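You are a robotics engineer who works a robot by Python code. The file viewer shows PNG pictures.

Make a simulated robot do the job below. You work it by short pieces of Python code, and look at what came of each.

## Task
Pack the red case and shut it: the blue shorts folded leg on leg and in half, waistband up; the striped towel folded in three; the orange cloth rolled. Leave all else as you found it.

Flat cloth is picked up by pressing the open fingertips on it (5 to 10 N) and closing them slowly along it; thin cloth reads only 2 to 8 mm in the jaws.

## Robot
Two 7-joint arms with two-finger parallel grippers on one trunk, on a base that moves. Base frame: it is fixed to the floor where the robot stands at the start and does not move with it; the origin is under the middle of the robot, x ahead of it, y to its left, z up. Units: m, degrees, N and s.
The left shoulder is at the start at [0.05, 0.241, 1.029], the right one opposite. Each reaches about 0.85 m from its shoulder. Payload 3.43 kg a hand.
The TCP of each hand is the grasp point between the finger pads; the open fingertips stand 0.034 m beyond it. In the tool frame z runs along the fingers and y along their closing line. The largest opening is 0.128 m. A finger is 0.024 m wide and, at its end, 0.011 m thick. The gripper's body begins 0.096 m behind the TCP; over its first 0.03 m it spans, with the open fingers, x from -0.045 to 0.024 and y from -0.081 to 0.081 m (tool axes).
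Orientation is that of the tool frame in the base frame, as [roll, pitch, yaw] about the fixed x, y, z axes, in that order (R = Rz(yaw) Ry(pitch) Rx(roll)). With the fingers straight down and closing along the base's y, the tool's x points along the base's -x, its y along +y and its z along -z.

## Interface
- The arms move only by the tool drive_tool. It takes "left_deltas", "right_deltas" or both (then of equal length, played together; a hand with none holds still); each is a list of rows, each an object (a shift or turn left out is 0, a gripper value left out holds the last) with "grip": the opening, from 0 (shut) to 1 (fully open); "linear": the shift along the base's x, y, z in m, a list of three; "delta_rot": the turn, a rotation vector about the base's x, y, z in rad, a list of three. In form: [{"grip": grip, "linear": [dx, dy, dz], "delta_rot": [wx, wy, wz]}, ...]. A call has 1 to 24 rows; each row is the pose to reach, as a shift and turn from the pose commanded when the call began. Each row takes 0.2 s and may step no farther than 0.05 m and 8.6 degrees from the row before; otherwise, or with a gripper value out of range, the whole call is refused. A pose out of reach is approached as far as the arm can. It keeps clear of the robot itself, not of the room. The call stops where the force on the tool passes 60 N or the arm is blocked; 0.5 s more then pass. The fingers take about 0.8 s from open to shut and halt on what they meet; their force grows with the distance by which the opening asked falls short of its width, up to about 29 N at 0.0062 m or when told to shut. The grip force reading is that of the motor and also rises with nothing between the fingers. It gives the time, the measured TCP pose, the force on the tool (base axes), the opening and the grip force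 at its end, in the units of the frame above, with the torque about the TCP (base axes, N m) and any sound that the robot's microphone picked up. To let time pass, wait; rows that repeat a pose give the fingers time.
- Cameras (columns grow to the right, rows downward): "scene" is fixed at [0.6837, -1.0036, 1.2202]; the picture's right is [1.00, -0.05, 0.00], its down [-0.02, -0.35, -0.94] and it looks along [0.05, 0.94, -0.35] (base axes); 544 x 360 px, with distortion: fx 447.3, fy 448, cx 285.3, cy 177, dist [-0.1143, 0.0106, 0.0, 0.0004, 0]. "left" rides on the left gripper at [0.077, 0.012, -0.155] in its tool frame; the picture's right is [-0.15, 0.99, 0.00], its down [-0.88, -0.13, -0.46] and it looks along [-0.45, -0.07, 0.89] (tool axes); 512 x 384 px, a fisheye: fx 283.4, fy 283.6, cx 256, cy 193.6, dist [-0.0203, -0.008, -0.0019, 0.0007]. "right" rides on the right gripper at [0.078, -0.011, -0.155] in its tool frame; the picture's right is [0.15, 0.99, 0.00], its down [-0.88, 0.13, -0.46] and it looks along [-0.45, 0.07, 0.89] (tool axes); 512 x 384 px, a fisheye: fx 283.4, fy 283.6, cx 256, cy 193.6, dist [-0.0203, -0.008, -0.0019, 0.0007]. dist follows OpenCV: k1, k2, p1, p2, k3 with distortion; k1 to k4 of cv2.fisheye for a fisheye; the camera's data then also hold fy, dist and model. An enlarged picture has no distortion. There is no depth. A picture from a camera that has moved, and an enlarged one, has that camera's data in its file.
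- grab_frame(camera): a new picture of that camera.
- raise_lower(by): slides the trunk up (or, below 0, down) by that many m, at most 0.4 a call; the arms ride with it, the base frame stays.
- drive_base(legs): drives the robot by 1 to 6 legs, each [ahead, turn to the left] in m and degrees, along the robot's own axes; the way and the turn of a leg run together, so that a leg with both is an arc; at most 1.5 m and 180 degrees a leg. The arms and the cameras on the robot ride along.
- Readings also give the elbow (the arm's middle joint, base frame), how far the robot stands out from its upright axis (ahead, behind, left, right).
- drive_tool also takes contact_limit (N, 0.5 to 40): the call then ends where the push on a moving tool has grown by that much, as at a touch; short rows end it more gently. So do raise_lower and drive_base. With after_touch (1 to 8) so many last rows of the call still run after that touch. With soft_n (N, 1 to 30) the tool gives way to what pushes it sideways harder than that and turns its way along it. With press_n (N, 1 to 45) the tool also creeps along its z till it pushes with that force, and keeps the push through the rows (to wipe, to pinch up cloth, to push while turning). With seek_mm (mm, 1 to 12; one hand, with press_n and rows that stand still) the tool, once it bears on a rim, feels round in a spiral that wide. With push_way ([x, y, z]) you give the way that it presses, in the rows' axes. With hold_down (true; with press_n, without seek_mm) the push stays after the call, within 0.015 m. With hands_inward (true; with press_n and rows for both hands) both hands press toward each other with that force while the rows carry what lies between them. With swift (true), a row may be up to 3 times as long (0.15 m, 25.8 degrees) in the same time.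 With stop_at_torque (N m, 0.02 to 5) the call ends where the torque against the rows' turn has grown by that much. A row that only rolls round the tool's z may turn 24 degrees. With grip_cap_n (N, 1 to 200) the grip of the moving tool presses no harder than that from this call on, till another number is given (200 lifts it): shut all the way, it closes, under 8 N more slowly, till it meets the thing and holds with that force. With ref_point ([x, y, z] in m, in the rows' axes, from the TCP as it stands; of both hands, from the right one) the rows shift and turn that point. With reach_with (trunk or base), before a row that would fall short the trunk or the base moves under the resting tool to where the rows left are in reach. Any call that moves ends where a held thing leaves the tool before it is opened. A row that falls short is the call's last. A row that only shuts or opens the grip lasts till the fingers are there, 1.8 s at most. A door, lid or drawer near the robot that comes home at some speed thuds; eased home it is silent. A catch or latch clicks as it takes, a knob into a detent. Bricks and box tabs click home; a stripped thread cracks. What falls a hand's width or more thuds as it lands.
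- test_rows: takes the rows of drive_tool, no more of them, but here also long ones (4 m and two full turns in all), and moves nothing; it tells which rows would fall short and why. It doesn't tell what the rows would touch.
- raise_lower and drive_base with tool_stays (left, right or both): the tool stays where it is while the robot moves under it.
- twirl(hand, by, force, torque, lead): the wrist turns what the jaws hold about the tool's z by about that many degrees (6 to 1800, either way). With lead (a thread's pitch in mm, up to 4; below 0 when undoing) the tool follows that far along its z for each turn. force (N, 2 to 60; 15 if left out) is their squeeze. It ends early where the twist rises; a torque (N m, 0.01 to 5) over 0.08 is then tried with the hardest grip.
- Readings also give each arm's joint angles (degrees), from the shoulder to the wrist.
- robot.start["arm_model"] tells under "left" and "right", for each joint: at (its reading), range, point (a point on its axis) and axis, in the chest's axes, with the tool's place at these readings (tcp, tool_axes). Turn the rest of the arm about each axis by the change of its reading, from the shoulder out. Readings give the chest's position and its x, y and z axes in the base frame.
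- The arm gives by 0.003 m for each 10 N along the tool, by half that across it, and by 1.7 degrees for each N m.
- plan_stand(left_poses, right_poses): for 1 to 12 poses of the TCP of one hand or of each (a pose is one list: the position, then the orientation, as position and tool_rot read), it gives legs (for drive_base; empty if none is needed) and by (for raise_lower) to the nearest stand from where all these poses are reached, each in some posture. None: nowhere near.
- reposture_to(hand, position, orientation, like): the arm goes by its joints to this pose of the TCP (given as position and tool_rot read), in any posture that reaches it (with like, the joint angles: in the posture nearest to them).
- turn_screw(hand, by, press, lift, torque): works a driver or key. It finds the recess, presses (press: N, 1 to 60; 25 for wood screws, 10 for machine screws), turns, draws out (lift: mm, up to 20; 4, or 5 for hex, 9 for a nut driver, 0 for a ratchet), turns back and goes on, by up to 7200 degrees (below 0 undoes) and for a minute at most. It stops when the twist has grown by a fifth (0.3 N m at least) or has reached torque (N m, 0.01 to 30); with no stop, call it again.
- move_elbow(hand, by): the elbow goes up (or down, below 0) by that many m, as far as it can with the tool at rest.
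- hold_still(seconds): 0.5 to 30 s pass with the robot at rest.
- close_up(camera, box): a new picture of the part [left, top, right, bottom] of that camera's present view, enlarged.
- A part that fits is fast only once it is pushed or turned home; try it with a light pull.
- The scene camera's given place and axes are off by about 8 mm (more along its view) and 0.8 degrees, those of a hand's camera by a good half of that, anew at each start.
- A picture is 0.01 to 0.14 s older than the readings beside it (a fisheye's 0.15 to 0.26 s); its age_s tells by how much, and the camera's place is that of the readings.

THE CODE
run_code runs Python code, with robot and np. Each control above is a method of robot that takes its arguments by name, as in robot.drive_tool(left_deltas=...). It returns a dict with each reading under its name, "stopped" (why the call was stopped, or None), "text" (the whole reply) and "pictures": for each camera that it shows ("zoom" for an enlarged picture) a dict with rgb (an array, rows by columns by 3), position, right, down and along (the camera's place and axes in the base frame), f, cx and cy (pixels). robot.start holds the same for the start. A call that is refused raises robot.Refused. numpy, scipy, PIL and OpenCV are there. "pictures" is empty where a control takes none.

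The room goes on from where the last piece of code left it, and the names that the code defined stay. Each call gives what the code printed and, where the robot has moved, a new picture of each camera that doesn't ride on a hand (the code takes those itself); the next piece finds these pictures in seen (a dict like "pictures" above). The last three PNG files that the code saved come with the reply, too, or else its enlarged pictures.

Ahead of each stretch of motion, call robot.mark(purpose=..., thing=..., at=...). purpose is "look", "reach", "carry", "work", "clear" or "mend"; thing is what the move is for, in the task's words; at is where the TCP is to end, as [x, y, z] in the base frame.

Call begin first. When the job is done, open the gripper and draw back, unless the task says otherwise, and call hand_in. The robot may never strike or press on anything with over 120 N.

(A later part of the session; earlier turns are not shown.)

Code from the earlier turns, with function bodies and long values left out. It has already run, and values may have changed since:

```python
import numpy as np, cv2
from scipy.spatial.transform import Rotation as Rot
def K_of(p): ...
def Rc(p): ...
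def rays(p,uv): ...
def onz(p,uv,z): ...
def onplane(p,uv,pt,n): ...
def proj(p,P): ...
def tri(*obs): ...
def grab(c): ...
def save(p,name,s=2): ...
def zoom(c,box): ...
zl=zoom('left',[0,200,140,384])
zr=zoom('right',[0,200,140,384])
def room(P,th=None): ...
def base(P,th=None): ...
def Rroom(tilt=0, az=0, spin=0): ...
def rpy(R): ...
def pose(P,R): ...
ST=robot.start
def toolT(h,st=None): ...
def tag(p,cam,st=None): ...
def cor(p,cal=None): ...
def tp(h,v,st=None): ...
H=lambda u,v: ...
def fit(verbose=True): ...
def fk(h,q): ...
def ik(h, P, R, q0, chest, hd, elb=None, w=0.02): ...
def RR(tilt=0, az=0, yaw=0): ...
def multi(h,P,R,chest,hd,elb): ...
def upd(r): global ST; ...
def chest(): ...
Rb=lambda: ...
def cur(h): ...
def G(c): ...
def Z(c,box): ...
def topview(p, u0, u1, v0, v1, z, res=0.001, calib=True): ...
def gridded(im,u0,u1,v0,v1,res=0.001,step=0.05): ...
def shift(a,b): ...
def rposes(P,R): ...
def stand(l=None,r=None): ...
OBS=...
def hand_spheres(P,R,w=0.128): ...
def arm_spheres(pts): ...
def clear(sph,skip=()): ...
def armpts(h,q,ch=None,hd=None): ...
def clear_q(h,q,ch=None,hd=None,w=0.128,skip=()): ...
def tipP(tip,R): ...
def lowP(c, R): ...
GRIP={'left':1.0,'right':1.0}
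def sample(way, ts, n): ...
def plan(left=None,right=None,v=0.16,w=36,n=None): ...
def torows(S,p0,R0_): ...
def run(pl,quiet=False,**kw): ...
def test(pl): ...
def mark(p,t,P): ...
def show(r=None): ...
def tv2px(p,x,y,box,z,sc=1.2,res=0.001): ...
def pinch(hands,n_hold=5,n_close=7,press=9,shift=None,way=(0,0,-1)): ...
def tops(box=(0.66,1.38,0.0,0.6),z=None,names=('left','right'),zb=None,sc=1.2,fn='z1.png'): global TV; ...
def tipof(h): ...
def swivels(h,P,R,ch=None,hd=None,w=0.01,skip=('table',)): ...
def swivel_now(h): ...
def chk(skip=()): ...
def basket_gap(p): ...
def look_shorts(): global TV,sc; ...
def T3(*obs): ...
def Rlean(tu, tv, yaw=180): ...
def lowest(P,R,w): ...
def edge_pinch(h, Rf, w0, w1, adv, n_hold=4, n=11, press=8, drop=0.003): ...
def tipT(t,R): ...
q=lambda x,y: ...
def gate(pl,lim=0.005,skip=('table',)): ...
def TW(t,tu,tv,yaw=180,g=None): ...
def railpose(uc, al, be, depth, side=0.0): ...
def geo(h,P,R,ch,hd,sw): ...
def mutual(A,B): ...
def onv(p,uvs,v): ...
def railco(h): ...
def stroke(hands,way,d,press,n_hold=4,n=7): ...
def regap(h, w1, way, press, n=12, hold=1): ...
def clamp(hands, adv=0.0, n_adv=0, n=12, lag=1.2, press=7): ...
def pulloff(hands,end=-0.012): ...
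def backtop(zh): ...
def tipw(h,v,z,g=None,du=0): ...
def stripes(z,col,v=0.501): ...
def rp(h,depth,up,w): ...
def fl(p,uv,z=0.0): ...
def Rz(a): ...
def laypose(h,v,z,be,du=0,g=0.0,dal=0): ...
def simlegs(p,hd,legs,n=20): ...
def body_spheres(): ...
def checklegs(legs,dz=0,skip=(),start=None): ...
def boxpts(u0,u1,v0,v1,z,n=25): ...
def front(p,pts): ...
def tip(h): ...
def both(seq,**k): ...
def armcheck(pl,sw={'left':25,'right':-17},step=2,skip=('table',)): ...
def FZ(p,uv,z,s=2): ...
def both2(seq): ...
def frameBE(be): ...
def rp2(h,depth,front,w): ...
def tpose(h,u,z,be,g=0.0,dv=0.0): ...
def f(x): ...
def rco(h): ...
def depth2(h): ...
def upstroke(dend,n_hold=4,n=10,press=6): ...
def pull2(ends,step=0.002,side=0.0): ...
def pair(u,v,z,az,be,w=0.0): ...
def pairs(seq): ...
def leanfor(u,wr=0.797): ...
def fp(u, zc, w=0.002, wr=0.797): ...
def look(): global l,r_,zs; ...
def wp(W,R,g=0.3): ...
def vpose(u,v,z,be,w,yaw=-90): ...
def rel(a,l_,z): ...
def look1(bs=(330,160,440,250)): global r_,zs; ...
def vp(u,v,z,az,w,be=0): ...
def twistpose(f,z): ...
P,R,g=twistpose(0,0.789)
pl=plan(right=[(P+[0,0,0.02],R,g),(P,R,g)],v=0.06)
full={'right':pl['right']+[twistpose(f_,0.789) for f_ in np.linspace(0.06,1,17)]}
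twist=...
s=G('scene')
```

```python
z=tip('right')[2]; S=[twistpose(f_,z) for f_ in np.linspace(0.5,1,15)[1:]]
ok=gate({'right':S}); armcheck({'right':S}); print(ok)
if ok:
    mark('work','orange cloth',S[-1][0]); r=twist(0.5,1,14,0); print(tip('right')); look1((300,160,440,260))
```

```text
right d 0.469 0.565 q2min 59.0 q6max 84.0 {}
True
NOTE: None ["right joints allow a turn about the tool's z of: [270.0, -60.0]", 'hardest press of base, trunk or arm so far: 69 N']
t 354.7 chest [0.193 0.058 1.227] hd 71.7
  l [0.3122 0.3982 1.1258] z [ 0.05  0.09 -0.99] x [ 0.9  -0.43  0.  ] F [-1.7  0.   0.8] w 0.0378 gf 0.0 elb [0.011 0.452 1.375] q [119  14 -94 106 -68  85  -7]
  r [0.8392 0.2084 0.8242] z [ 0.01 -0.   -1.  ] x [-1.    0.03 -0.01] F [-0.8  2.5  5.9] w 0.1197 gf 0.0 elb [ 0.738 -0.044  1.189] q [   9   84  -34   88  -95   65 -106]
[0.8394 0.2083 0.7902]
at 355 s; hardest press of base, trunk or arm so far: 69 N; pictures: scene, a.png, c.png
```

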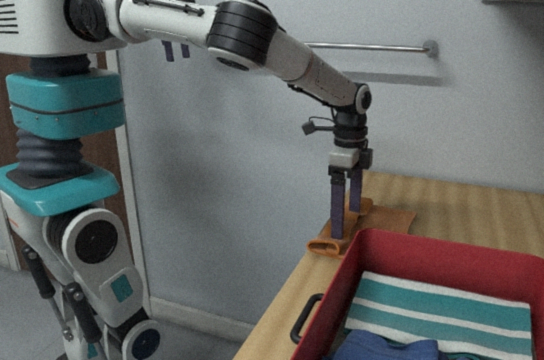

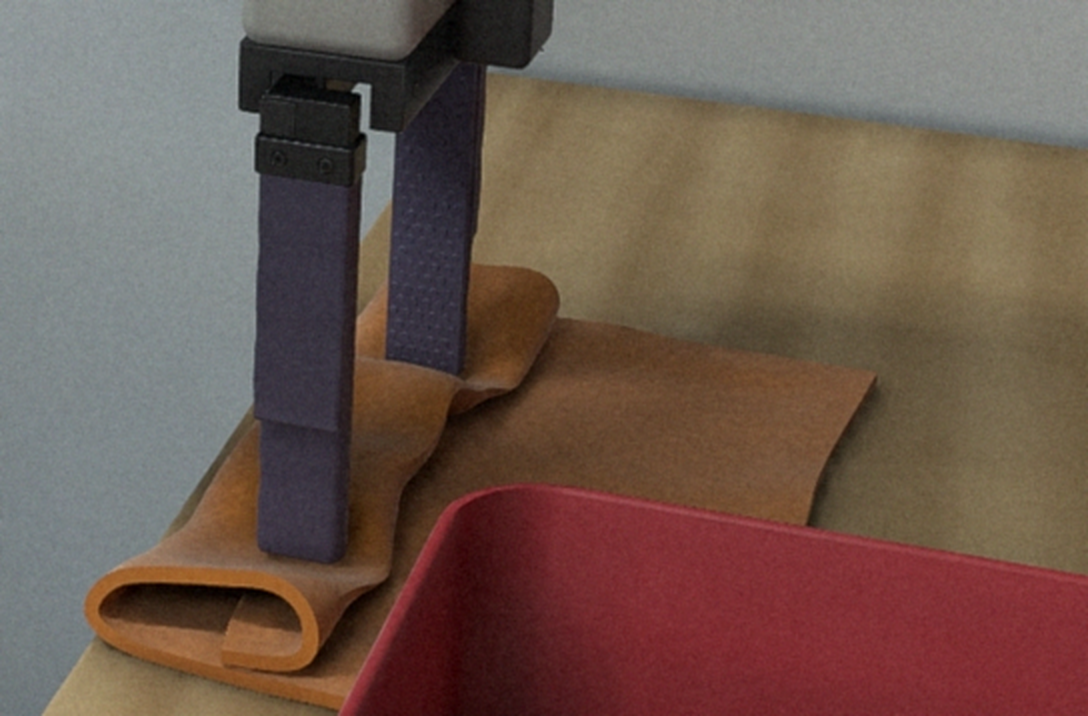

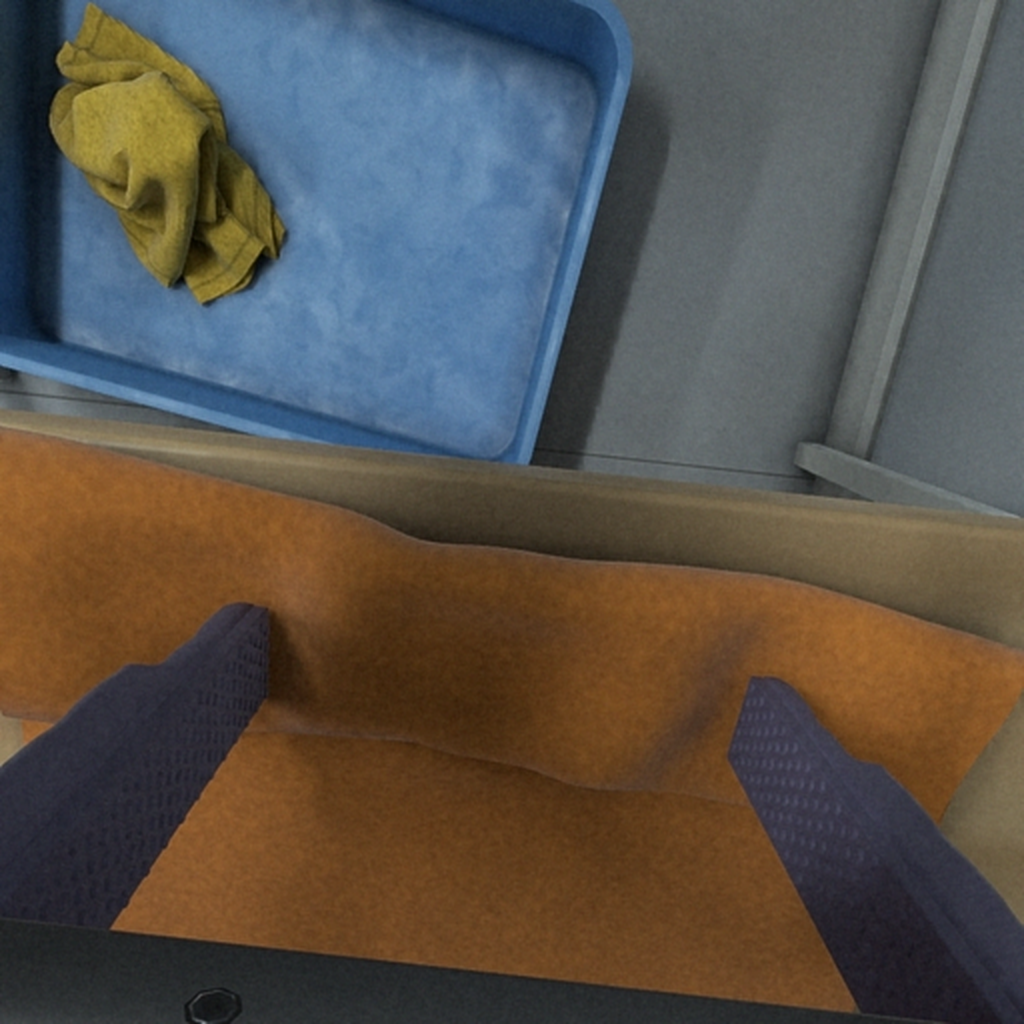

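```python
r0=G('right'); save(r0,'r.png',2)
tv=topview(r0,0.75,1.03,0.04,0.38,0.795,0.0004); save(gridded(tv,0.75,1.03,0.04,0.38,0.0004,0.02),'t.png',1)
s0=Z('scene',[290,180,430,270]); tv=topview(s0,0.75,1.03,0.04,0.38,0.783,0.0004); save(gridded(tv,0.75,1.03,0.04,0.38,0.0004,0.02),'t2.png',1)
```

```text
at 355 s; hardest press of base, trunk or arm so far: 69 N; pictures: r.png, t.png, t2.png
```

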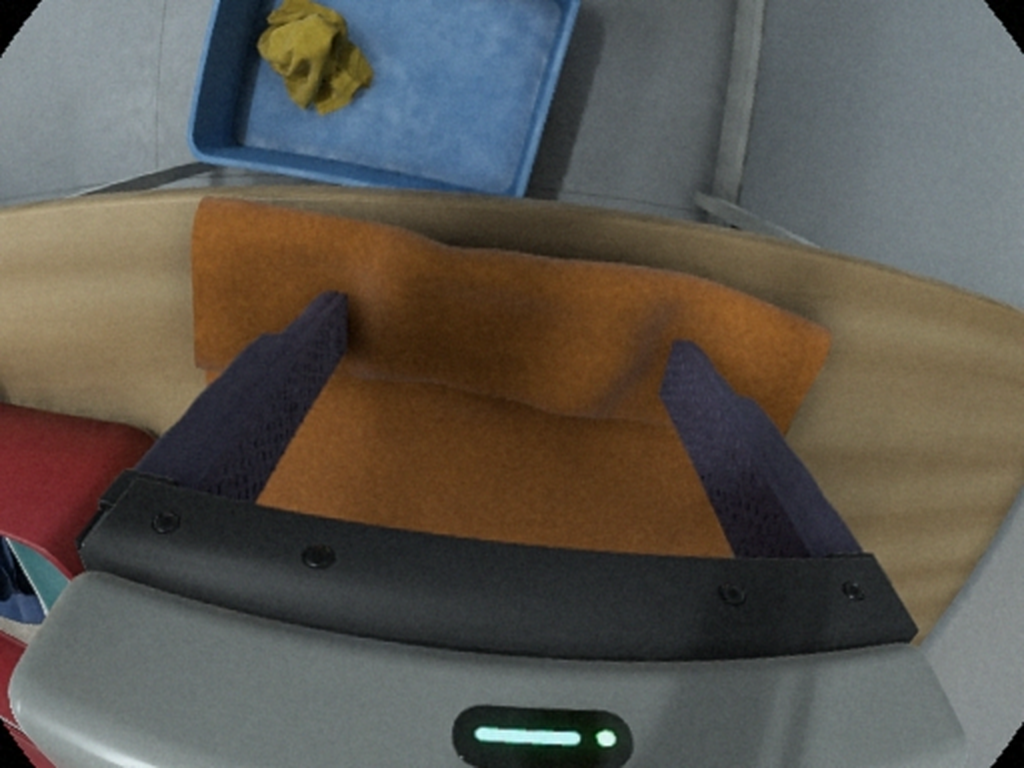

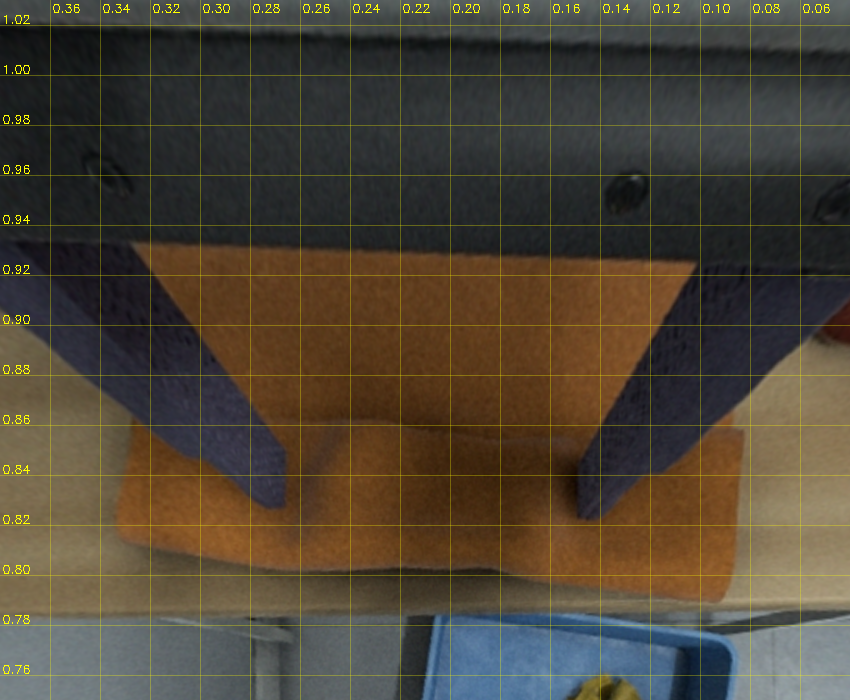

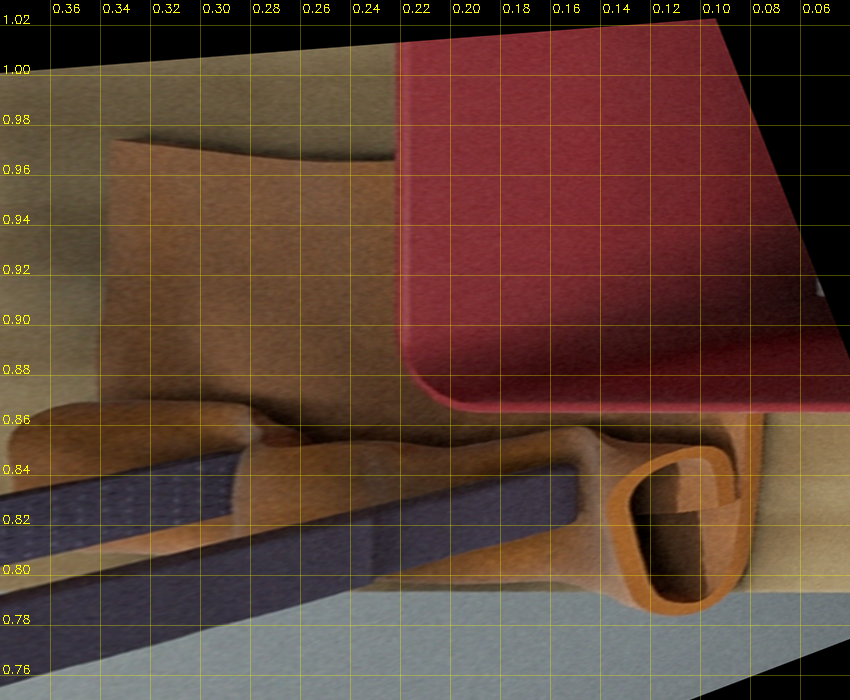

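```python
T=vp(0.86,0.225,0.99,125,0.085,be=8)
pl=plan(right=[vp(0.84,0.208,0.83,178.5,0.12),T],v=0.2,w=40)
ok=gate(pl); armcheck(pl); print(ok,len(pl['right']))
c,hd=chest()
for h_ in (71.7,55,45,35,30): print(h_,np.round(geo('right',T[0],T[1],c,h_,-17)[:3],3))
if ok:
    mark('clear','orange cloth',T[0]); r=run(pl); chk()
    zs=Z('scene',[295,195,425,275]); save(zs,'a.png',1.3); r0=G('right'); tv=topview(r0,0.75,1.03,0.04,0.38,0.79,0.0004); save(gridded(tv,0.75,1.03,0.04,0.38,0.0004,0.02),'t.png',1)
    z2=Z('scene',[300,225,360,265]); save(z2,'b.png',1.3); print(z2['rgb'].shape)
```

```text
right d 0.429 0.461 q2min 66.0 q6max 102.0 {}
True 9
71.7 [  0.432  80.812 102.168]
55 [  0.483  57.316 100.45 ]
45 [ 0.521 39.528 98.412]
35 [ 0.562 20.434 95.347]
30 [ 0.583  9.703 93.156]
NOTE: None ["right joints allow a turn about the tool's z of: [250.0, -120.0]", 'hardest press of base, trunk or arm so far: 69 N']
t 357.6 chest [0.194 0.059 1.227] hd 71.7
  l [0.3126 0.3982 1.1258] z [ 0.05  0.09 -0.99] x [ 0.9  -0.43  0.  ] F [-0.5  0.4  1.3] w 0.0378 gf 0.1 elb [0.011 0.452 1.375] q [119  14 -94 106 -68  85  -7]
  r [0.854  0.223  1.0214] z [ 0.13 -0.   -0.99] x [-0.57  0.82 -0.08] F [-1.4  0.7  1.6] w 0.0846 gf 0.0 elb [ 0.726 -0.057  1.305] q [ 10 106 -19  98 -83  78 -49]
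   left swivel,d (21, 0.399) [(0.068, 'rail', 'finger'), (0.075, 'brk1', 'finger'), (0.084, 'wall', 'upper')]
   right swivel,d (17, 0.43) [(0.152, 'shelf', 'body'), (0.185, 'cleft', 'finger'), (0.19, 'cfront', 'finger')]
(358, 544, 3)
at 358 s; hardest press of base, trunk or arm so far: 69 N; pictures: scene, a.png, t.png, b.png
```

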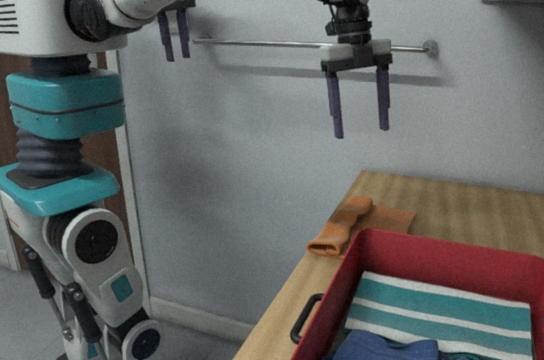

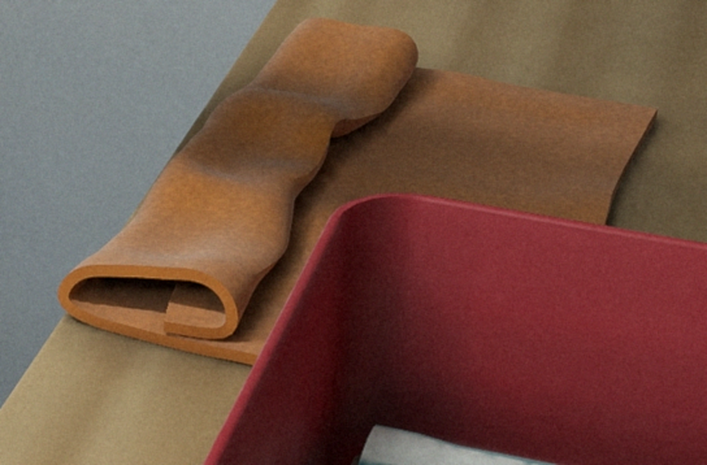

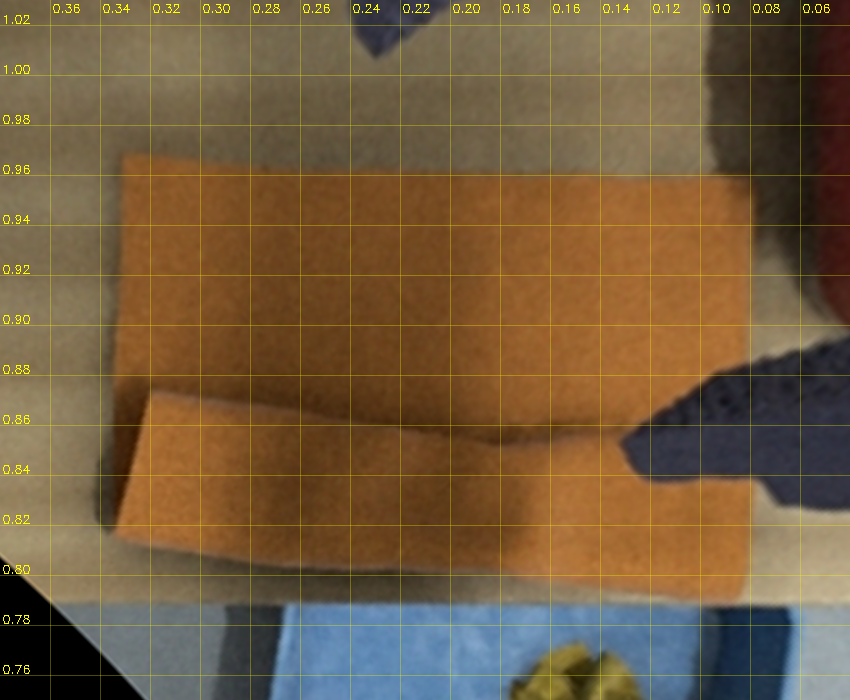

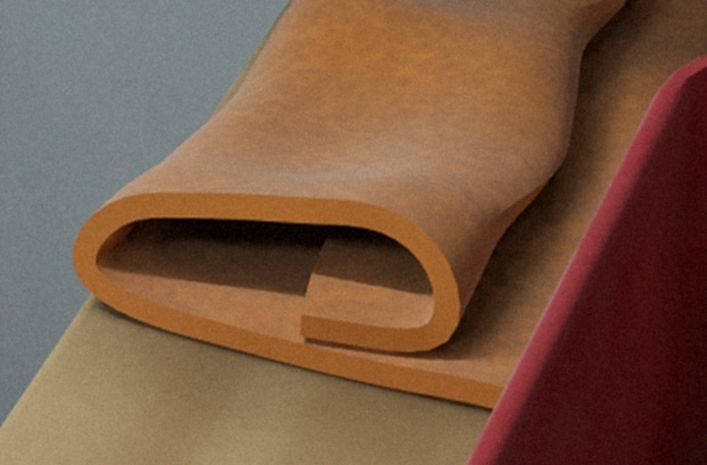

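```python
checklegs([[0,-64.2]])
c,hd=chest(); P,R=cur('right')
Sl=[(a,r,n) for a,r,n in body_spheres() if n[0]=='l']
for h_ in (71.7,60,50,40,32):
    T_=Rz(h_-hd); X=[(T_@(x-[c[0],c[1],0])+[c[0],c[1],0],r,n) for x,r,n in Sl]
    g=geo('right',P,R,c,h_,17); print(h_,round(g[0],3),round(mutual(X,arm_spheres(g[3])+hand_spheres(P,R,0.085)),3),clear(X))
print(robot.drive_base.__doc__)
```

```text
end [0.194 0.059] 7.5 basket 0.2927 table corner 0.734 {'rail': (0.068, 'lfinger', 72), 'brk1': (0.075, 'lfinger', 72), 'wall': (0.044, 'lupper', 49), 'cleft': (0.117, 'rfinger', 56), 'cfront': (0.119, 'rfinger', 49), 'cright': (0.139, 'rfinger', 27)}
71.7 0.431 0.255 [(0.068, 'rail', 'lfinger'), (0.075, 'brk1', 'lfinger'), (0.084, 'wall', 'lupper')]
60 0.464 0.255 [(0.055, 'wall', 'lupper'), (0.101, 'rail', 'lfinger'), (0.121, 'brk1', 'lbody')]
50 0.5 0.248 [(0.044, 'wall', 'lupper'), (0.132, 'rail', 'lbody'), (0.181, 'brk1', 'lbody')]
40 0.54 0.209 [(0.047, 'wall', 'lupper'), (0.158, 'brk1', 'lupper'), (0.172, 'rail', 'lbody')]
32 0.573 0.149 [(0.059, 'wall', 'lupper'), (0.145, 'brk1', 'lupper'), (0.158, 'rail', 'lupper')]
None
at 358 s; hardest press of base, trunk or arm so far: 69 N; pictures: none, as the robot has not moved
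```

```python
mark('reach','orange cloth',cur('right')[0])
r=robot.drive_base(legs=[[0,-40]],tool_stays='right'); show(r); chk()
if not r['stopped']:
    c,hd=chest(); P,R=cur('right'); Pn=Rz(7.5-hd)@(P-[c[0],c[1],0])+[c[0],c[1],0]
    checklegs([[0,7.5-hd]]); mark('reach','orange cloth',Pn)
    r=robot.drive_base(legs=[[0,float(7.5-hd)]]); show(r); chk()
```

```text
NOTE: None ['hardest press of base, trunk or arm so far: 69 N', 'cut short: leg 1']
t 362.4 chest [0.194 0.058 1.226] hd 45.0
  l [0.4541 0.3071 1.126 ] z [ 0.08  0.06 -0.99] x [ 0.61 -0.79  0.  ] F [-0.8  0.6  1.1] w 0.0378 gf 0.1 elb [0.21  0.492 1.374] q [119  14 -94 106 -68  85  -7]
  r [0.8532 0.2227 1.0212] z [ 0.14  0.   -0.99] x [-0.57  0.82 -0.08] F [-0.1  1.3  3.2] w 0.0846 gf 0.2 elb [ 0.68  -0.026  1.349] q [-59 146  37  72 -60  66 -59]
   left swivel,d (21, 0.4) [(0.045, 'wall', 'upper'), (0.151, 'rail', 'body'), (0.168, 'brk1', 'upper')]
   right swivel,d (42, 0.518) [(0.153, 'shelf', 'body'), (0.187, 'cleft', 'finger'), (0.192, 'cfront', 'finger')]
end [0.194 0.058] 7.5 basket 0.2927 table corner 0.734 {'wall': (0.045, 'lupper', 45), 'shelf': (0.142, 'rbody', 39), 'cleft': (0.118, 'rfinger', 30), 'cfront': (0.12, 'rfinger', 28), 'brk1': (0.147, 'lupper', 21)}
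NOTE: None ['hardest press of base, trunk or arm so far: 69 N']
t 364.9 chest [0.194 0.058 1.226] hd 7.3
  l [0.5514 0.097  1.1259] z [ 0.1  -0.   -0.99] x [ 0. -1.  0.] F [-1.5  1.2  1.5] w 0.0378 gf 0.0 elb [0.47  0.393 1.374] q [119  14 -94 106 -68  85  -7]
  r [ 0.8166 -0.213   1.0209] z [ 0.11 -0.08 -0.99] x [ 0.05  1.   -0.08] F [0.2 2.4 2. ] w 0.0846 gf 0.0 elb [ 0.528 -0.305  1.349] q [-59 146  37  72 -60  66 -58]
   left swivel,d (21, 0.4) [(0.145, 'wall', 'upper'), (0.162, 'brk1', 'upper'), (0.165, 'rail', 'upper')]
   right swivel,d (42, 0.518) [(0.123, 'cfront', 'finger'), (0.165, 'cright', 'finger'), (0.19, 'cleatR', 'body')]
at 365 s; hardest press of base, trunk or arm so far: 69 N; pictures: scene
```

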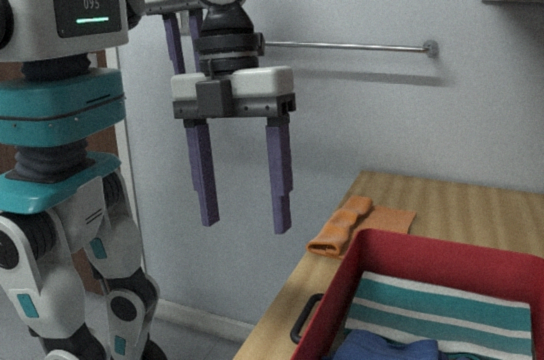

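```python
c,hd=chest()
def ikq(h,pose,c,hd,sw,q0):
    g=geo(h,pose[0],pose[1],c,hd,sw); return ik(h,pose[0],pose[1],q0,c,hd,elb=g[3][3],w=0.3),g[0]
cl=np.array([c[0],c[1],1.07])
for az in(90,-90):
  for h,v in(('left',0.298),('right',0.1215)):
    for (u,z,be) in((0.83,0.83,10),(0.815,0.783,10),(0.9,0.81,25),(0.96,0.8,38)):
        best=None
        for q7 in(-150,-50,50,150):
            (q,e1,e2,pts),d=ikq(h,vp(u,v,z,az,0.08,be),cl,hd,20,[100,10,-90,40,-70,90,q7])
            if best is None or e1+e2/100<best[1]: best=(q,e1+e2/100,d,pts[3])
        print(az,h,u,be,best[0].round(),round(best[1],4),round(best[2],3),best[3].round(3))
pl=plan(left=[vp(0.837,0.298,0.987,90,0.085,10)],right=[vp(0.825,0.1215,0.987,90,0.085,10)]); test(pl)
```

```text
90 left 0.83 10 [ 101.   15. -110.   49.  -75.   75.  115.] 0.0 0.571 [0.503 0.403 1.121]
90 left 0.815 10 [  98.   18. -111.   57.  -78.   70.  120.] 0.0 0.556 [0.499 0.42  1.103]
90 left 0.9 25 [  97.   14. -111.   48.  -84.   58.  118.] 0.0 0.573 [0.507 0.4   1.098]
90 left 0.96 38 [  92.   12. -111.   42.  -92.   43.  121.] 0.0 0.584 [0.512 0.386 1.072]
90 right 0.83 10 [  99.   -5. -107.   38.  -78.   79.  -41.] 0.0 0.59 [ 0.57  -0.09   1.111]
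90 right 0.815 10 [  96.   -2. -109.   46.  -81.   74.  -35.] 0.0 0.577 [ 0.576 -0.105  1.094]
90 right 0.9 25 [  95.   -6. -109.   37.  -91.   66.  -37.] 0.0 0.592 [ 0.571 -0.086  1.088]
90 right 0.96 38 [  89.   -9. -111.   28. -103.   55.  -34.] 0.0 0.601 [ 0.566 -0.069  1.06 ]
-90 left 0.83 10 [ 101.   15. -110.   49.  -75.   75.  -65.] 0.0 0.571 [0.503 0.404 1.121]
-90 left 0.815 10 [  98.   18. -111.   57.  -78.   70.  -60.] 0.0 0.556 [0.499 0.421 1.103]
-90 left 0.9 25 [  97.   14. -111.   48.  -84.   58.  -62.] 0.0 0.573 [0.507 0.401 1.098]
-90 left 0.96 38 [  92.   12. -111.   42.  -92.   43.  -59.] 0.0 0.584 [0.512 0.386 1.072]
-90 right 0.83 10 [  99.   -5. -107.   38.  -78.   79.  139.] 0.0 0.59 [ 0.57  -0.09   1.111]
-90 right 0.815 10 [  96.   -2. -109.   46.  -81.   74.  145.] 0.0 0.577 [ 0.576 -0.105  1.094]
-90 right 0.9 25 [  95.   -6. -109.   37.  -91.   66.  143.] 0.0 0.592 [ 0.571 -0.086  1.088]
-90 right 0.96 38 [  89.   -9. -111.   29. -103.   55.  146.] 0.0 0.601 [ 0.566 -0.069  1.06 ]
26 rows: right hand would fall short: row 7, 8, 9, 10, 11, 12, 13, 14, 15, 16, 17, 18, 19, 20, 21, 22, 23, 24 (row 7: joint 1, 2 at its end (1 is at the shoulder); short by 0.028 m and 0.0 degrees; another posture of the arm reaches the last pose; with reach_with the robot looks for a place from which the rows are in reach)
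   left {}
   right {}
at 365 s; hardest press of base, trunk or arm so far: 69 N; pictures: scene
```

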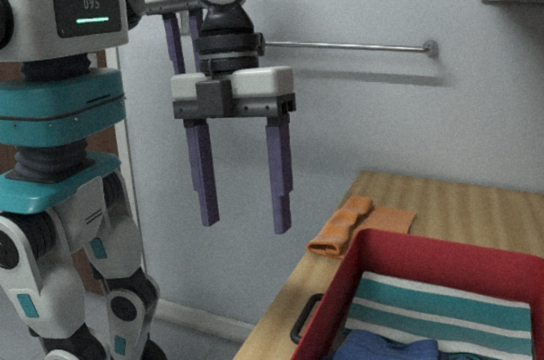

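```python
c,hd=chest()
HR=vp(0.825,0.1215,0.99,90,0.085,12); HL=vp(0.837,0.298,0.99,90,0.085,12)
(qR,e1,e2,pts),d=ikq('right',HR,c,hd,20,[100,0,-100,40,-70,80,-40]); print(qR.round(),e1,d)
q0=np.array(ST['right_joint angles'],float)
pl_,Rl_,ptsl=armpts('left',ST['left_joint angles']); SL=arm_spheres(ptsl)+hand_spheres(pl_,Rl_,0.04)
for f in np.linspace(0,1,11):
    q=q0+(qR-q0)*f; p,R,pts=armpts('right',q); A=arm_spheres(pts)+hand_spheres(p,R,0.085)
    print(round(f,1),p.round(3),R[:,2].round(2),pts[3].round(3),round(mutual(A,SL),3),clear(A)[:2])
pl=plan(left=[HL]); print(gate(pl)); armcheck(pl)
print(min(mutual(hand_spheres(p,R,g*.128),hand_spheres(HR[0],HR[1],.085)+arm_spheres(armpts('right',qR)[2])) for p,R,g in pl['left']))
```

```text
[ 100.   -2. -107.   46.  -80.   78.  -36.] 2.714270413128976e-06 0.5774479861557125
0.0 [ 0.816 -0.215  1.021] [ 0.11 -0.08 -0.99] [ 0.527 -0.306  1.349] 0.215 [(0.123, 'cfront', 'finger'), (0.165, 'cright', 'finger')]
0.1 [ 0.8   -0.403  1.085] [ 0.19 -0.15 -0.97] [ 0.459 -0.38   1.368] 0.25 [(0.194, 'cleatR', 'body'), (0.196, 'shelf', 'body')]
0.2 [ 0.729 -0.535  1.078] [ 0.21 -0.11 -0.97] [ 0.39  -0.438  1.343] 0.255 [(0.273, 'shelf', 'cam'), (0.279, 'cleatR', 'cam')]
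0.3 [ 0.661 -0.586  1.002] [ 0.2   0.02 -0.98] [ 0.343 -0.472  1.282] 0.255 [(0.288, 'table', 'finger'), (0.319, 'cright', 'finger')]
0.4 [ 0.636 -0.549  0.899] [ 0.17  0.23 -0.96] [ 0.333 -0.479  1.204] 0.255 [(0.224, 'table', 'finger'), (0.298, 'cright', 'finger')]
0.5 [ 0.658 -0.443  0.815] [ 0.11  0.43 -0.9 ] [ 0.363 -0.457  1.132] 0.255 [(0.138, 'table', 'finger'), (0.23, 'cright', 'cam')]
0.6 [ 0.704 -0.299  0.783] [ 0.01  0.56 -0.83] [ 0.423 -0.41   1.089] 0.255 [(0.045, 'table', 'finger'), (0.118, 'cright', 'cam')]
0.7 [ 0.747 -0.151  0.802] [-0.11  0.57 -0.81] [ 0.494 -0.344  1.086] 0.251 [(-0.007, 'table', 'finger'), (0.066, 'cfront', 'body')]
0.8 [ 0.777 -0.027  0.856] [-0.16  0.46 -0.87] [ 0.553 -0.266  1.125] 0.215 [(0.028, 'table', 'finger'), (0.055, 'cfront', 'body')]
0.9 [0.798 0.063 0.93 ] [-0.07  0.25 -0.97] [ 0.583 -0.184  1.194] 0.139 [(0.055, 'cfront', 'finger'), (0.055, 'cleft', 'finger')]
1.0 [0.818 0.121 1.023] [ 0.21  0.   -0.98] [ 0.573 -0.106  1.275] 0.037 [(0.141, 'cleft', 'finger'), (0.145, 'cfront', 'finger')]
True
   left d 0.401 0.569 q2min 12.0 q6max 83.0 {}
-0.025070783941912714
at 365 s; hardest press of base, trunk or arm so far: 69 N; pictures: scene
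```

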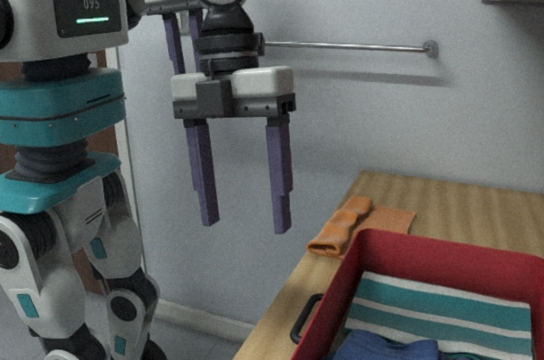

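```python
def to_pose(pose):
    Rb_=Rb()@pose[1]; return [float(x) for x in base(pose[0])[0]],[float(x) for x in Rot.from_matrix(Rb_).as_euler('xyz',degrees=True)]
print(to_pose((*cur('right'),0)), ST['right_position'] if 'right_position' in ST else [k for k in ST if 'right' in k], ST.get('right_tool_rot'))
T=vp(0.78,-0.08,0.99,90,0.085,10)
(qT,e1,e2,pts),d=ikq('right',T,c,hd,10,[100,0,-100,40,-70,80,-40]); print(qT.round(),e1,d)
p_,o_=to_pose(T); mark('reach','orange cloth',T[0])
try:
    r=robot.reposture_to(hand='right',position=p_,orientation=o_,like=[float(x) for x in qT]); show(r); chk()
except robot.Refused as e: print('refused',e)
```

```text
([0.6577999999999999, -0.5287, 1.0209], [173.5, 4.400000000000007, 63.099999999999994]) [0.6578, -0.5287, 1.0209] [173.5, 4.4, 63.1]
[ 102.   38. -102.   87.  -89.   80.  -34.] 3.707389931386933e-06 0.4698406916142317
NOTE: None ['hardest press of base, trunk or arm so far: 69 N']
t 370.9 chest [0.194 0.058 1.226] hd 7.3
  l [0.5515 0.097  1.1259] z [ 0.1  -0.   -0.99] x [ 0. -1.  0.] F [-0.5  2.3  1.4] w 0.0378 gf 0.0 elb [0.472 0.393 1.373] q [119  14 -94 106 -68  85  -7]
  r [ 0.7739 -0.08    1.0235] z [ 0.18  0.   -0.98] x [-0.  1.  0.] F [0.4 1.7 2. ] w 0.0846 gf 0.0 elb [ 0.548 -0.317  1.27 ] q [ 101   38 -100   87  -90   81  -34]
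   left swivel,d (21, 0.4) [(0.145, 'wall', 'upper'), (0.162, 'brk1', 'upper'), (0.165, 'rail', 'upper')]
   right swivel,d (8, 0.469) [(0.144, 'cfront', 'finger'), (0.185, 'cleft', 'finger'), (0.21, 'table', 'finger')]
at 371 s; hardest press of base, trunk or arm so far: 69 N; pictures: scene
```

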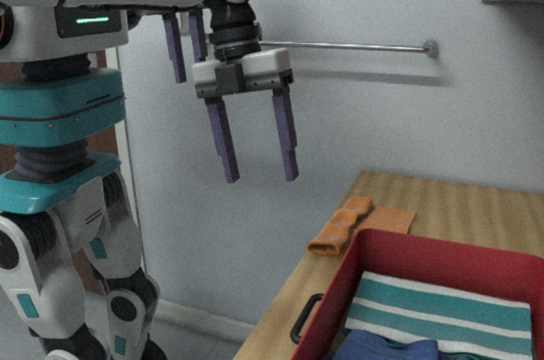

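```python
HR=vp(0.825,0.1215,0.99,90,0.085,11); HL=vp(0.837,0.298,0.99,90,0.085,11)
pl=plan(left=[vp(0.72,0.235,1.04,180,0.06,8),HL],right=[vp(0.795,-0.03,0.99,90,0.085,10),HR],w=40)
ok=gate(pl); armcheck(pl,{'left':21,'right':8})
c,hd=chest()
m=[mutual(hand_spheres(a[0],a[1],a[2]*.128),hand_spheres(b[0],b[1],b[2]*.128)+arm_spheres(geo('right',b[0],b[1],c,hd,8)[3])) for a,b in zip(pl['left'],pl['right'])]; print(ok,len(m),np.round(m,3))
if ok and min(m)>0.015:
    mark('reach','orange cloth',HL[0]); r=run(pl); chk()
    for h in('left','right'): print(h,clear_q(h,ST[h+'_joint angles'],np.array([c[0],c[1],c[2]-0.155]),hd,0.085))
```

```text
left hand would fall short: row 17, 18, 19, 20, 21, 22, 23, 24 (row 17: joint 7 at its end (1 is at the shoulder); short by 0.012 m and 7.0 degrees; another posture of the arm reaches the last pose; with reach_with the robot looks for a place from which the rows are in reach)
   left d 0.402 0.573 q2min 11.0 q6max 86.0 {}
   right d 0.47 0.581 q2min -5.0 q6max 83.0 {}
False 26 [0.125 0.12  0.115 0.11  0.106 0.103 0.1   0.098 0.098 0.096 0.094 0.089
 0.084 0.08  0.075 0.071 0.068 0.066 0.063 0.062 0.061 0.056 0.052 0.045
 0.039 0.031]
at 371 s; hardest press of base, trunk or arm so far: 69 N; pictures: scene
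```

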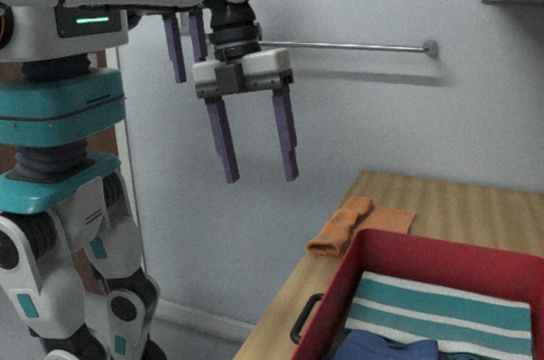

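```python
pl=plan(left=[vp(0.72,0.235,1.04,0,0.06,8),HL],right=[vp(0.795,-0.03,0.99,90,0.085,10),HR],w=40)
ok=gate(pl); armcheck(pl,{'left':21,'right':8})
c,hd=chest()
m=[mutual(hand_spheres(a[0],a[1],a[2]*.128),hand_spheres(b[0],b[1],b[2]*.128)+arm_spheres(geo('right',b[0],b[1],c,hd,8)[3])) for a,b in zip(pl['left'],pl['right'])]; print(ok,len(m),np.round(m,3))
if ok and min(m)>0.015:
    mark('reach','orange cloth',HL[0]); r=run(pl); chk()
    for h in('left','right'): print(h,clear_q(h,ST[h+'_joint angles'],np.array([c[0],c[1],c[2]-0.155]),hd,0.085))
    l=G('left'); r0=G('right'); save(l,'l.png',1.6); save(r0,'r.png',1.6)
```

```text
left d 0.401 0.573 q2min 11.0 q6max 86.0 {}
   right d 0.47 0.581 q2min -5.0 q6max 83.0 {}
True 26 [0.13  0.132 0.127 0.122 0.12  0.115 0.11  0.11  0.113 0.119 0.106 0.096
 0.09  0.088 0.086 0.075 0.066 0.06  0.058 0.057 0.059 0.059 0.055 0.049
 0.04  0.031]
NOTE: None ["left joints allow a turn about the tool's z of: [280.0, -60.0]", "right joints allow a turn about the tool's z of: [210.0, -130.0]", 'hardest press of base, trunk or arm so far: 69 N']
t 377.1 chest [0.194 0.059 1.226] hd 7.3
  l [0.8307 0.2982 1.0233] z [ 0.19  0.01 -0.98] x [-0.    1.    0.01] F [-2.2  1.9  1.3] w 0.085 gf 0.1 elb [0.503 0.394 1.289] q [ 104   13 -117   48  -69   72  114]
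  r [0.8183 0.1225 1.023 ] z [ 0.19 -0.   -0.98] x [ 0.01  1.   -0.  ] F [-0.7  1.4  2.7] w 0.0846 gf 0.0 elb [ 0.575 -0.101  1.256] q [ 96  -2 -98  43 -89  83 -37]
   left swivel,d (27, 0.574) [(0.113, 'rail', 'cam'), (0.143, 'wall', 'upper'), (0.144, 'brk1', 'upper')]
   right swivel,d (10, 0.583) [(0.139, 'cleft', 'finger'), (0.143, 'cfront', 'finger'), (0.196, 'shelf', 'body')]
left [(0.046, 'table', 'finger'), (0.058, 'rail', 'upper'), (0.115, 'brk1', 'upper')]
right [(0.048, 'table', 'finger'), (0.057, 'cleft', 'finger'), (0.062, 'cfront', 'finger')]
at 377 s; hardest press of base, trunk or arm so far: 69 N; pictures: scene, l.png, r.png
```

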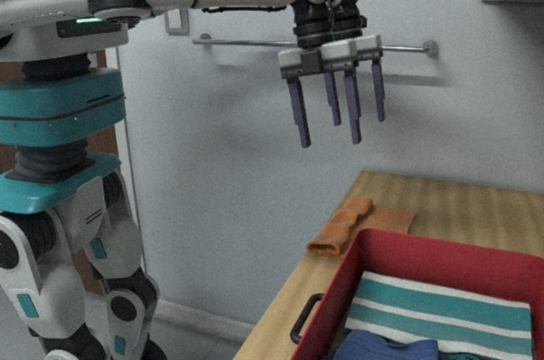

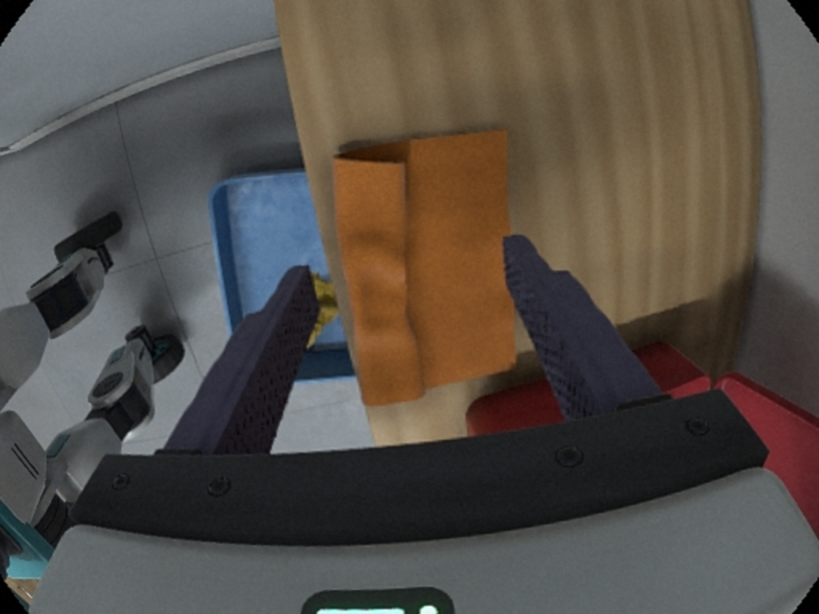

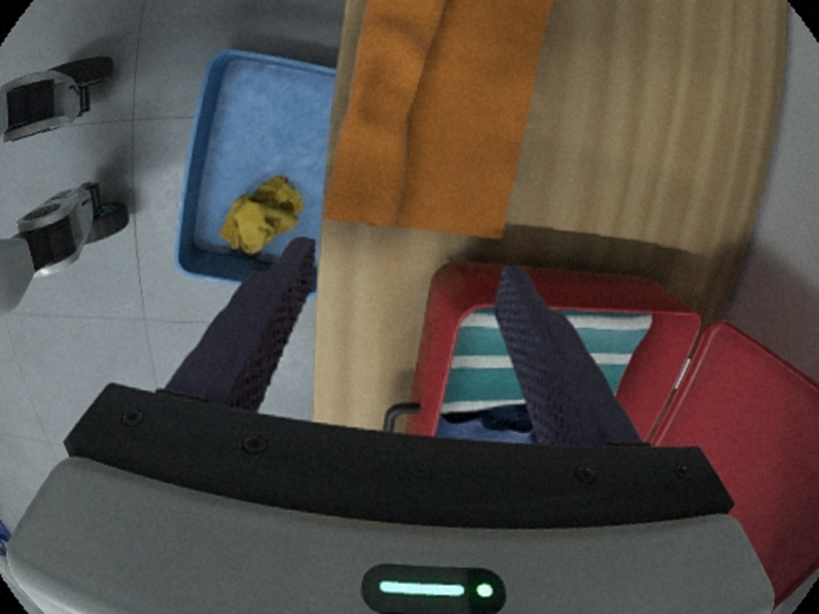

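```python
mark('reach','orange cloth',cur('left')[0]-[0,0,0.155])
r=robot.raise_lower(by=-0.155); show(r); chk(); print(tip('left'),tip('right'))
def look2():
    global zs,l,r0
    zs=Z('scene',[295,195,425,275]); save(zs,'a.png',1.6); l=G('left'); r0=G('right')
    a=gridded(topview(l,0.76,1.0,0.2,0.38,0.792,0.0004),0.76,1.0,0.2,0.38,0.0004,0.02); b=gridded(topview(r0,0.76,1.0,0.04,0.22,0.792,0.0004),0.76,1.0,0.04,0.22,0.0004,0.02)
    n=min(len(a),len(b)); save(np.hstack([a[:n],b[:n]]),'t.png',1.2)
    global zl,zr
    zl=Z('left',[156,60,376,280]); zr=Z('right',[136,60,356,280]); save(np.hstack([zl['rgb'],zr['rgb']]),'h.png',1.3)
look2()
```

```text
NOTE: None ['hardest press of base, trunk or arm so far: 69 N']
t 379.8 chest [0.194 0.058 1.072] hd 7.3
  l [0.8301 0.2981 0.8691] z [ 0.19  0.01 -0.98] x [-0.    1.    0.01] F [-1.6  1.1  2.3] w 0.085 gf 0.1 elb [0.503 0.393 1.137] q [ 104   13 -118   48  -68   71  114]
  r [0.8182 0.1212 0.8694] z [ 0.19 -0.   -0.98] x [ 0.01  1.   -0.  ] F [0.  1.9 3.5] w 0.0846 gf 0.0 elb [ 0.575 -0.104  1.103] q [ 96  -2 -98  43 -88  82 -36]
   left swivel,d (28, 0.573) [(0.047, 'table', 'finger'), (0.058, 'rail', 'upper'), (0.115, 'brk1', 'upper')]
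   right swivel,d (10, 0.582) [(0.05, 'table', 'finger'), (0.056, 'cleft', 'finger'), (0.061, 'cfront', 'finger')]
[0.8366 0.2984 0.8357] [0.8247 0.1211 0.836 ]
at 380 s; hardest press of base, trunk or arm so far: 69 N; pictures: scene, a.png, t.png, h.png
```

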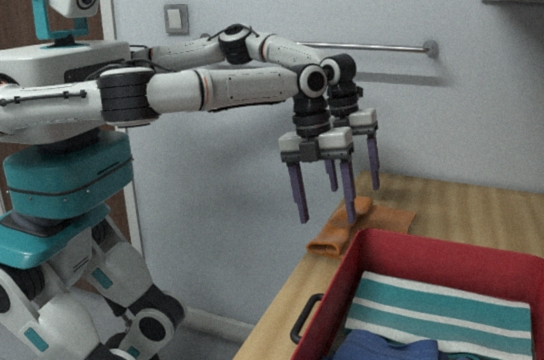

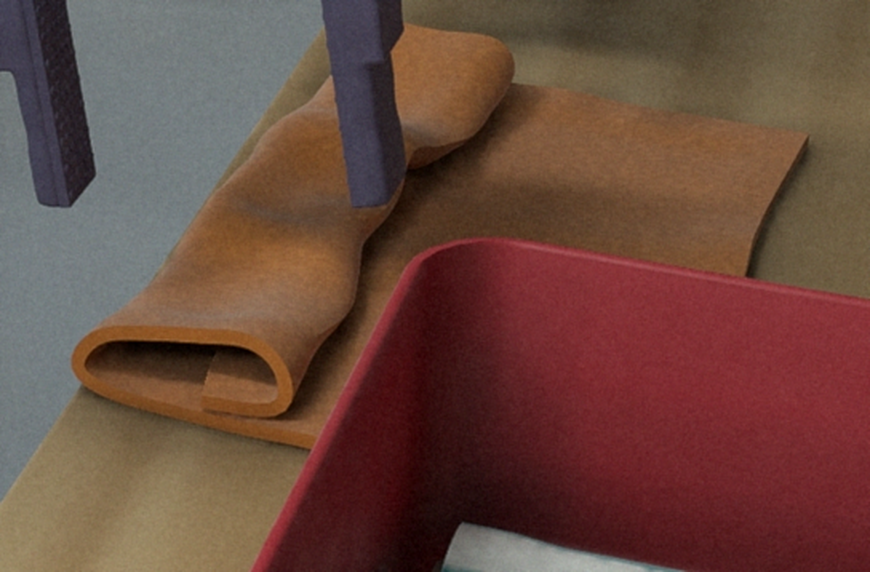

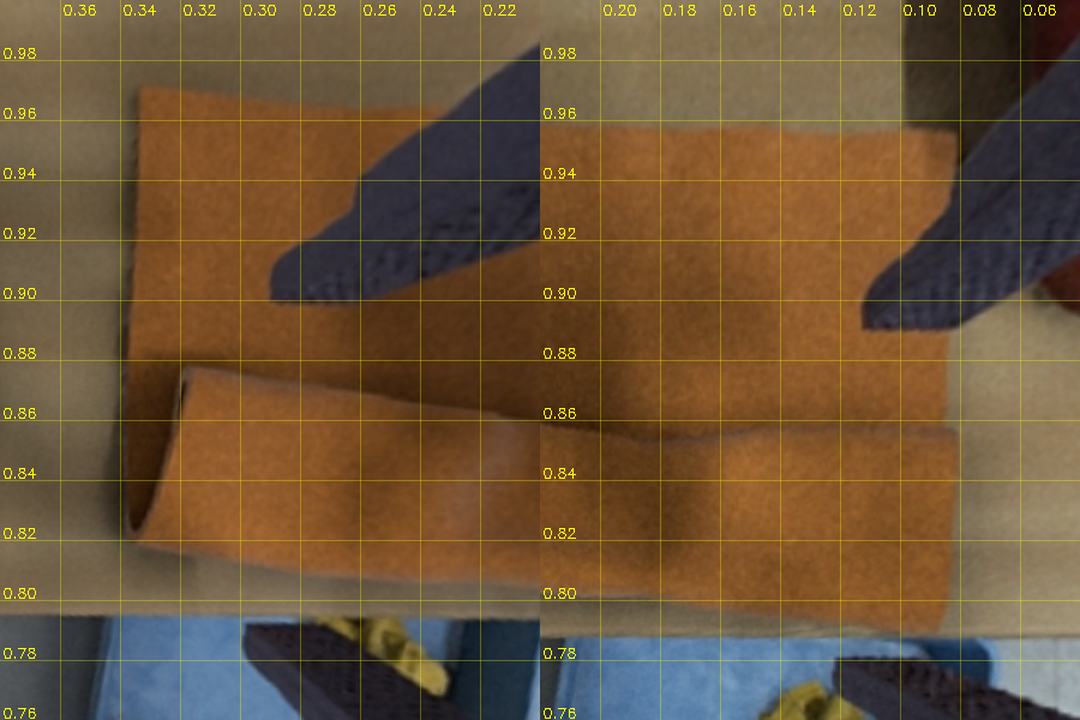

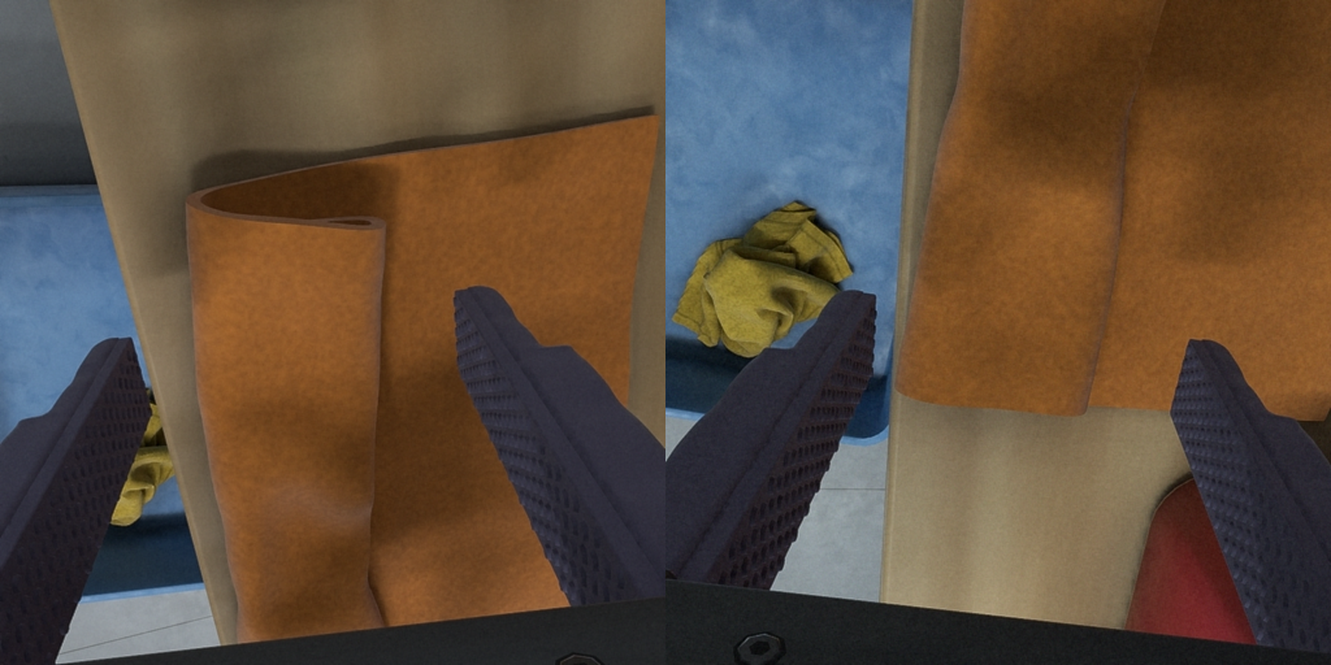

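```python
def lowpose(u,v,zlow,w,be,az=90):
    P,R,g=vp(u,v,0.8,az,w,be); P=P+[0,0,zlow-lowest(P,R,w)[2]]; return (P,R,g)
VL,VR=0.298,0.1215
pl=plan(left=[lowpose(0.839,VL,0.805,0.085,8),lowpose(0.839,VL,0.7802,0.08,8)],right=[lowpose(0.829,VR,0.805,0.085,8),lowpose(0.829,VR,0.7802,0.08,8)],v=0.06)
n=10
for h,v,u0 in(('left',VL,0.839),('right',VR,0.829)):
    pl[h]=pl[h]+[lowpose(u0+(0.829-u0)*f,v,0.7802,0.08+(0.035-0.08)*f,8) for f in np.linspace(0,1,n+1)[1:]]
ok=gate(pl); armcheck(pl,{'left':28,'right':10}); print(ok,len(pl['left']))
if ok:
    mark('work','orange cloth',pl['left'][-1][0]); r=run(pl); look2()
```

```text
left d 0.578 0.589 q2min 6.0 q6max 75.0 {}
   right d 0.587 0.597 q2min -10.0 q6max 83.0 {}
True 15
NOTE: None ["left joints allow a turn about the tool's z of: [280.0, -60.0]", "right joints allow a turn about the tool's z of: [210.0, -130.0]", 'hardest press of base, trunk or arm so far: 69 N']
t 383.0 chest [0.194 0.058 1.072] hd 7.3
  l [0.825  0.298  0.8176] z [ 0.14 -0.   -0.99] x [ 0.01  1.   -0.  ] F [0.7 0.3 3.5] w 0.0328 gf 0.0 elb [0.51  0.387 1.107] q [  98   11 -119   44  -68   70  111]
  r [0.8243 0.122  0.817 ] z [ 0.14  0.   -0.99] x [-0.  1.  0.] F [0.6 2.  4.1] w 0.0331 gf 0.1 elb [ 0.57  -0.082  1.071] q [ 90  -6 -99  33 -88  80 -43]
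at 383 s; hardest press of base, trunk or arm so far: 69 N; pictures: scene, a.png, t.png, h.png
```

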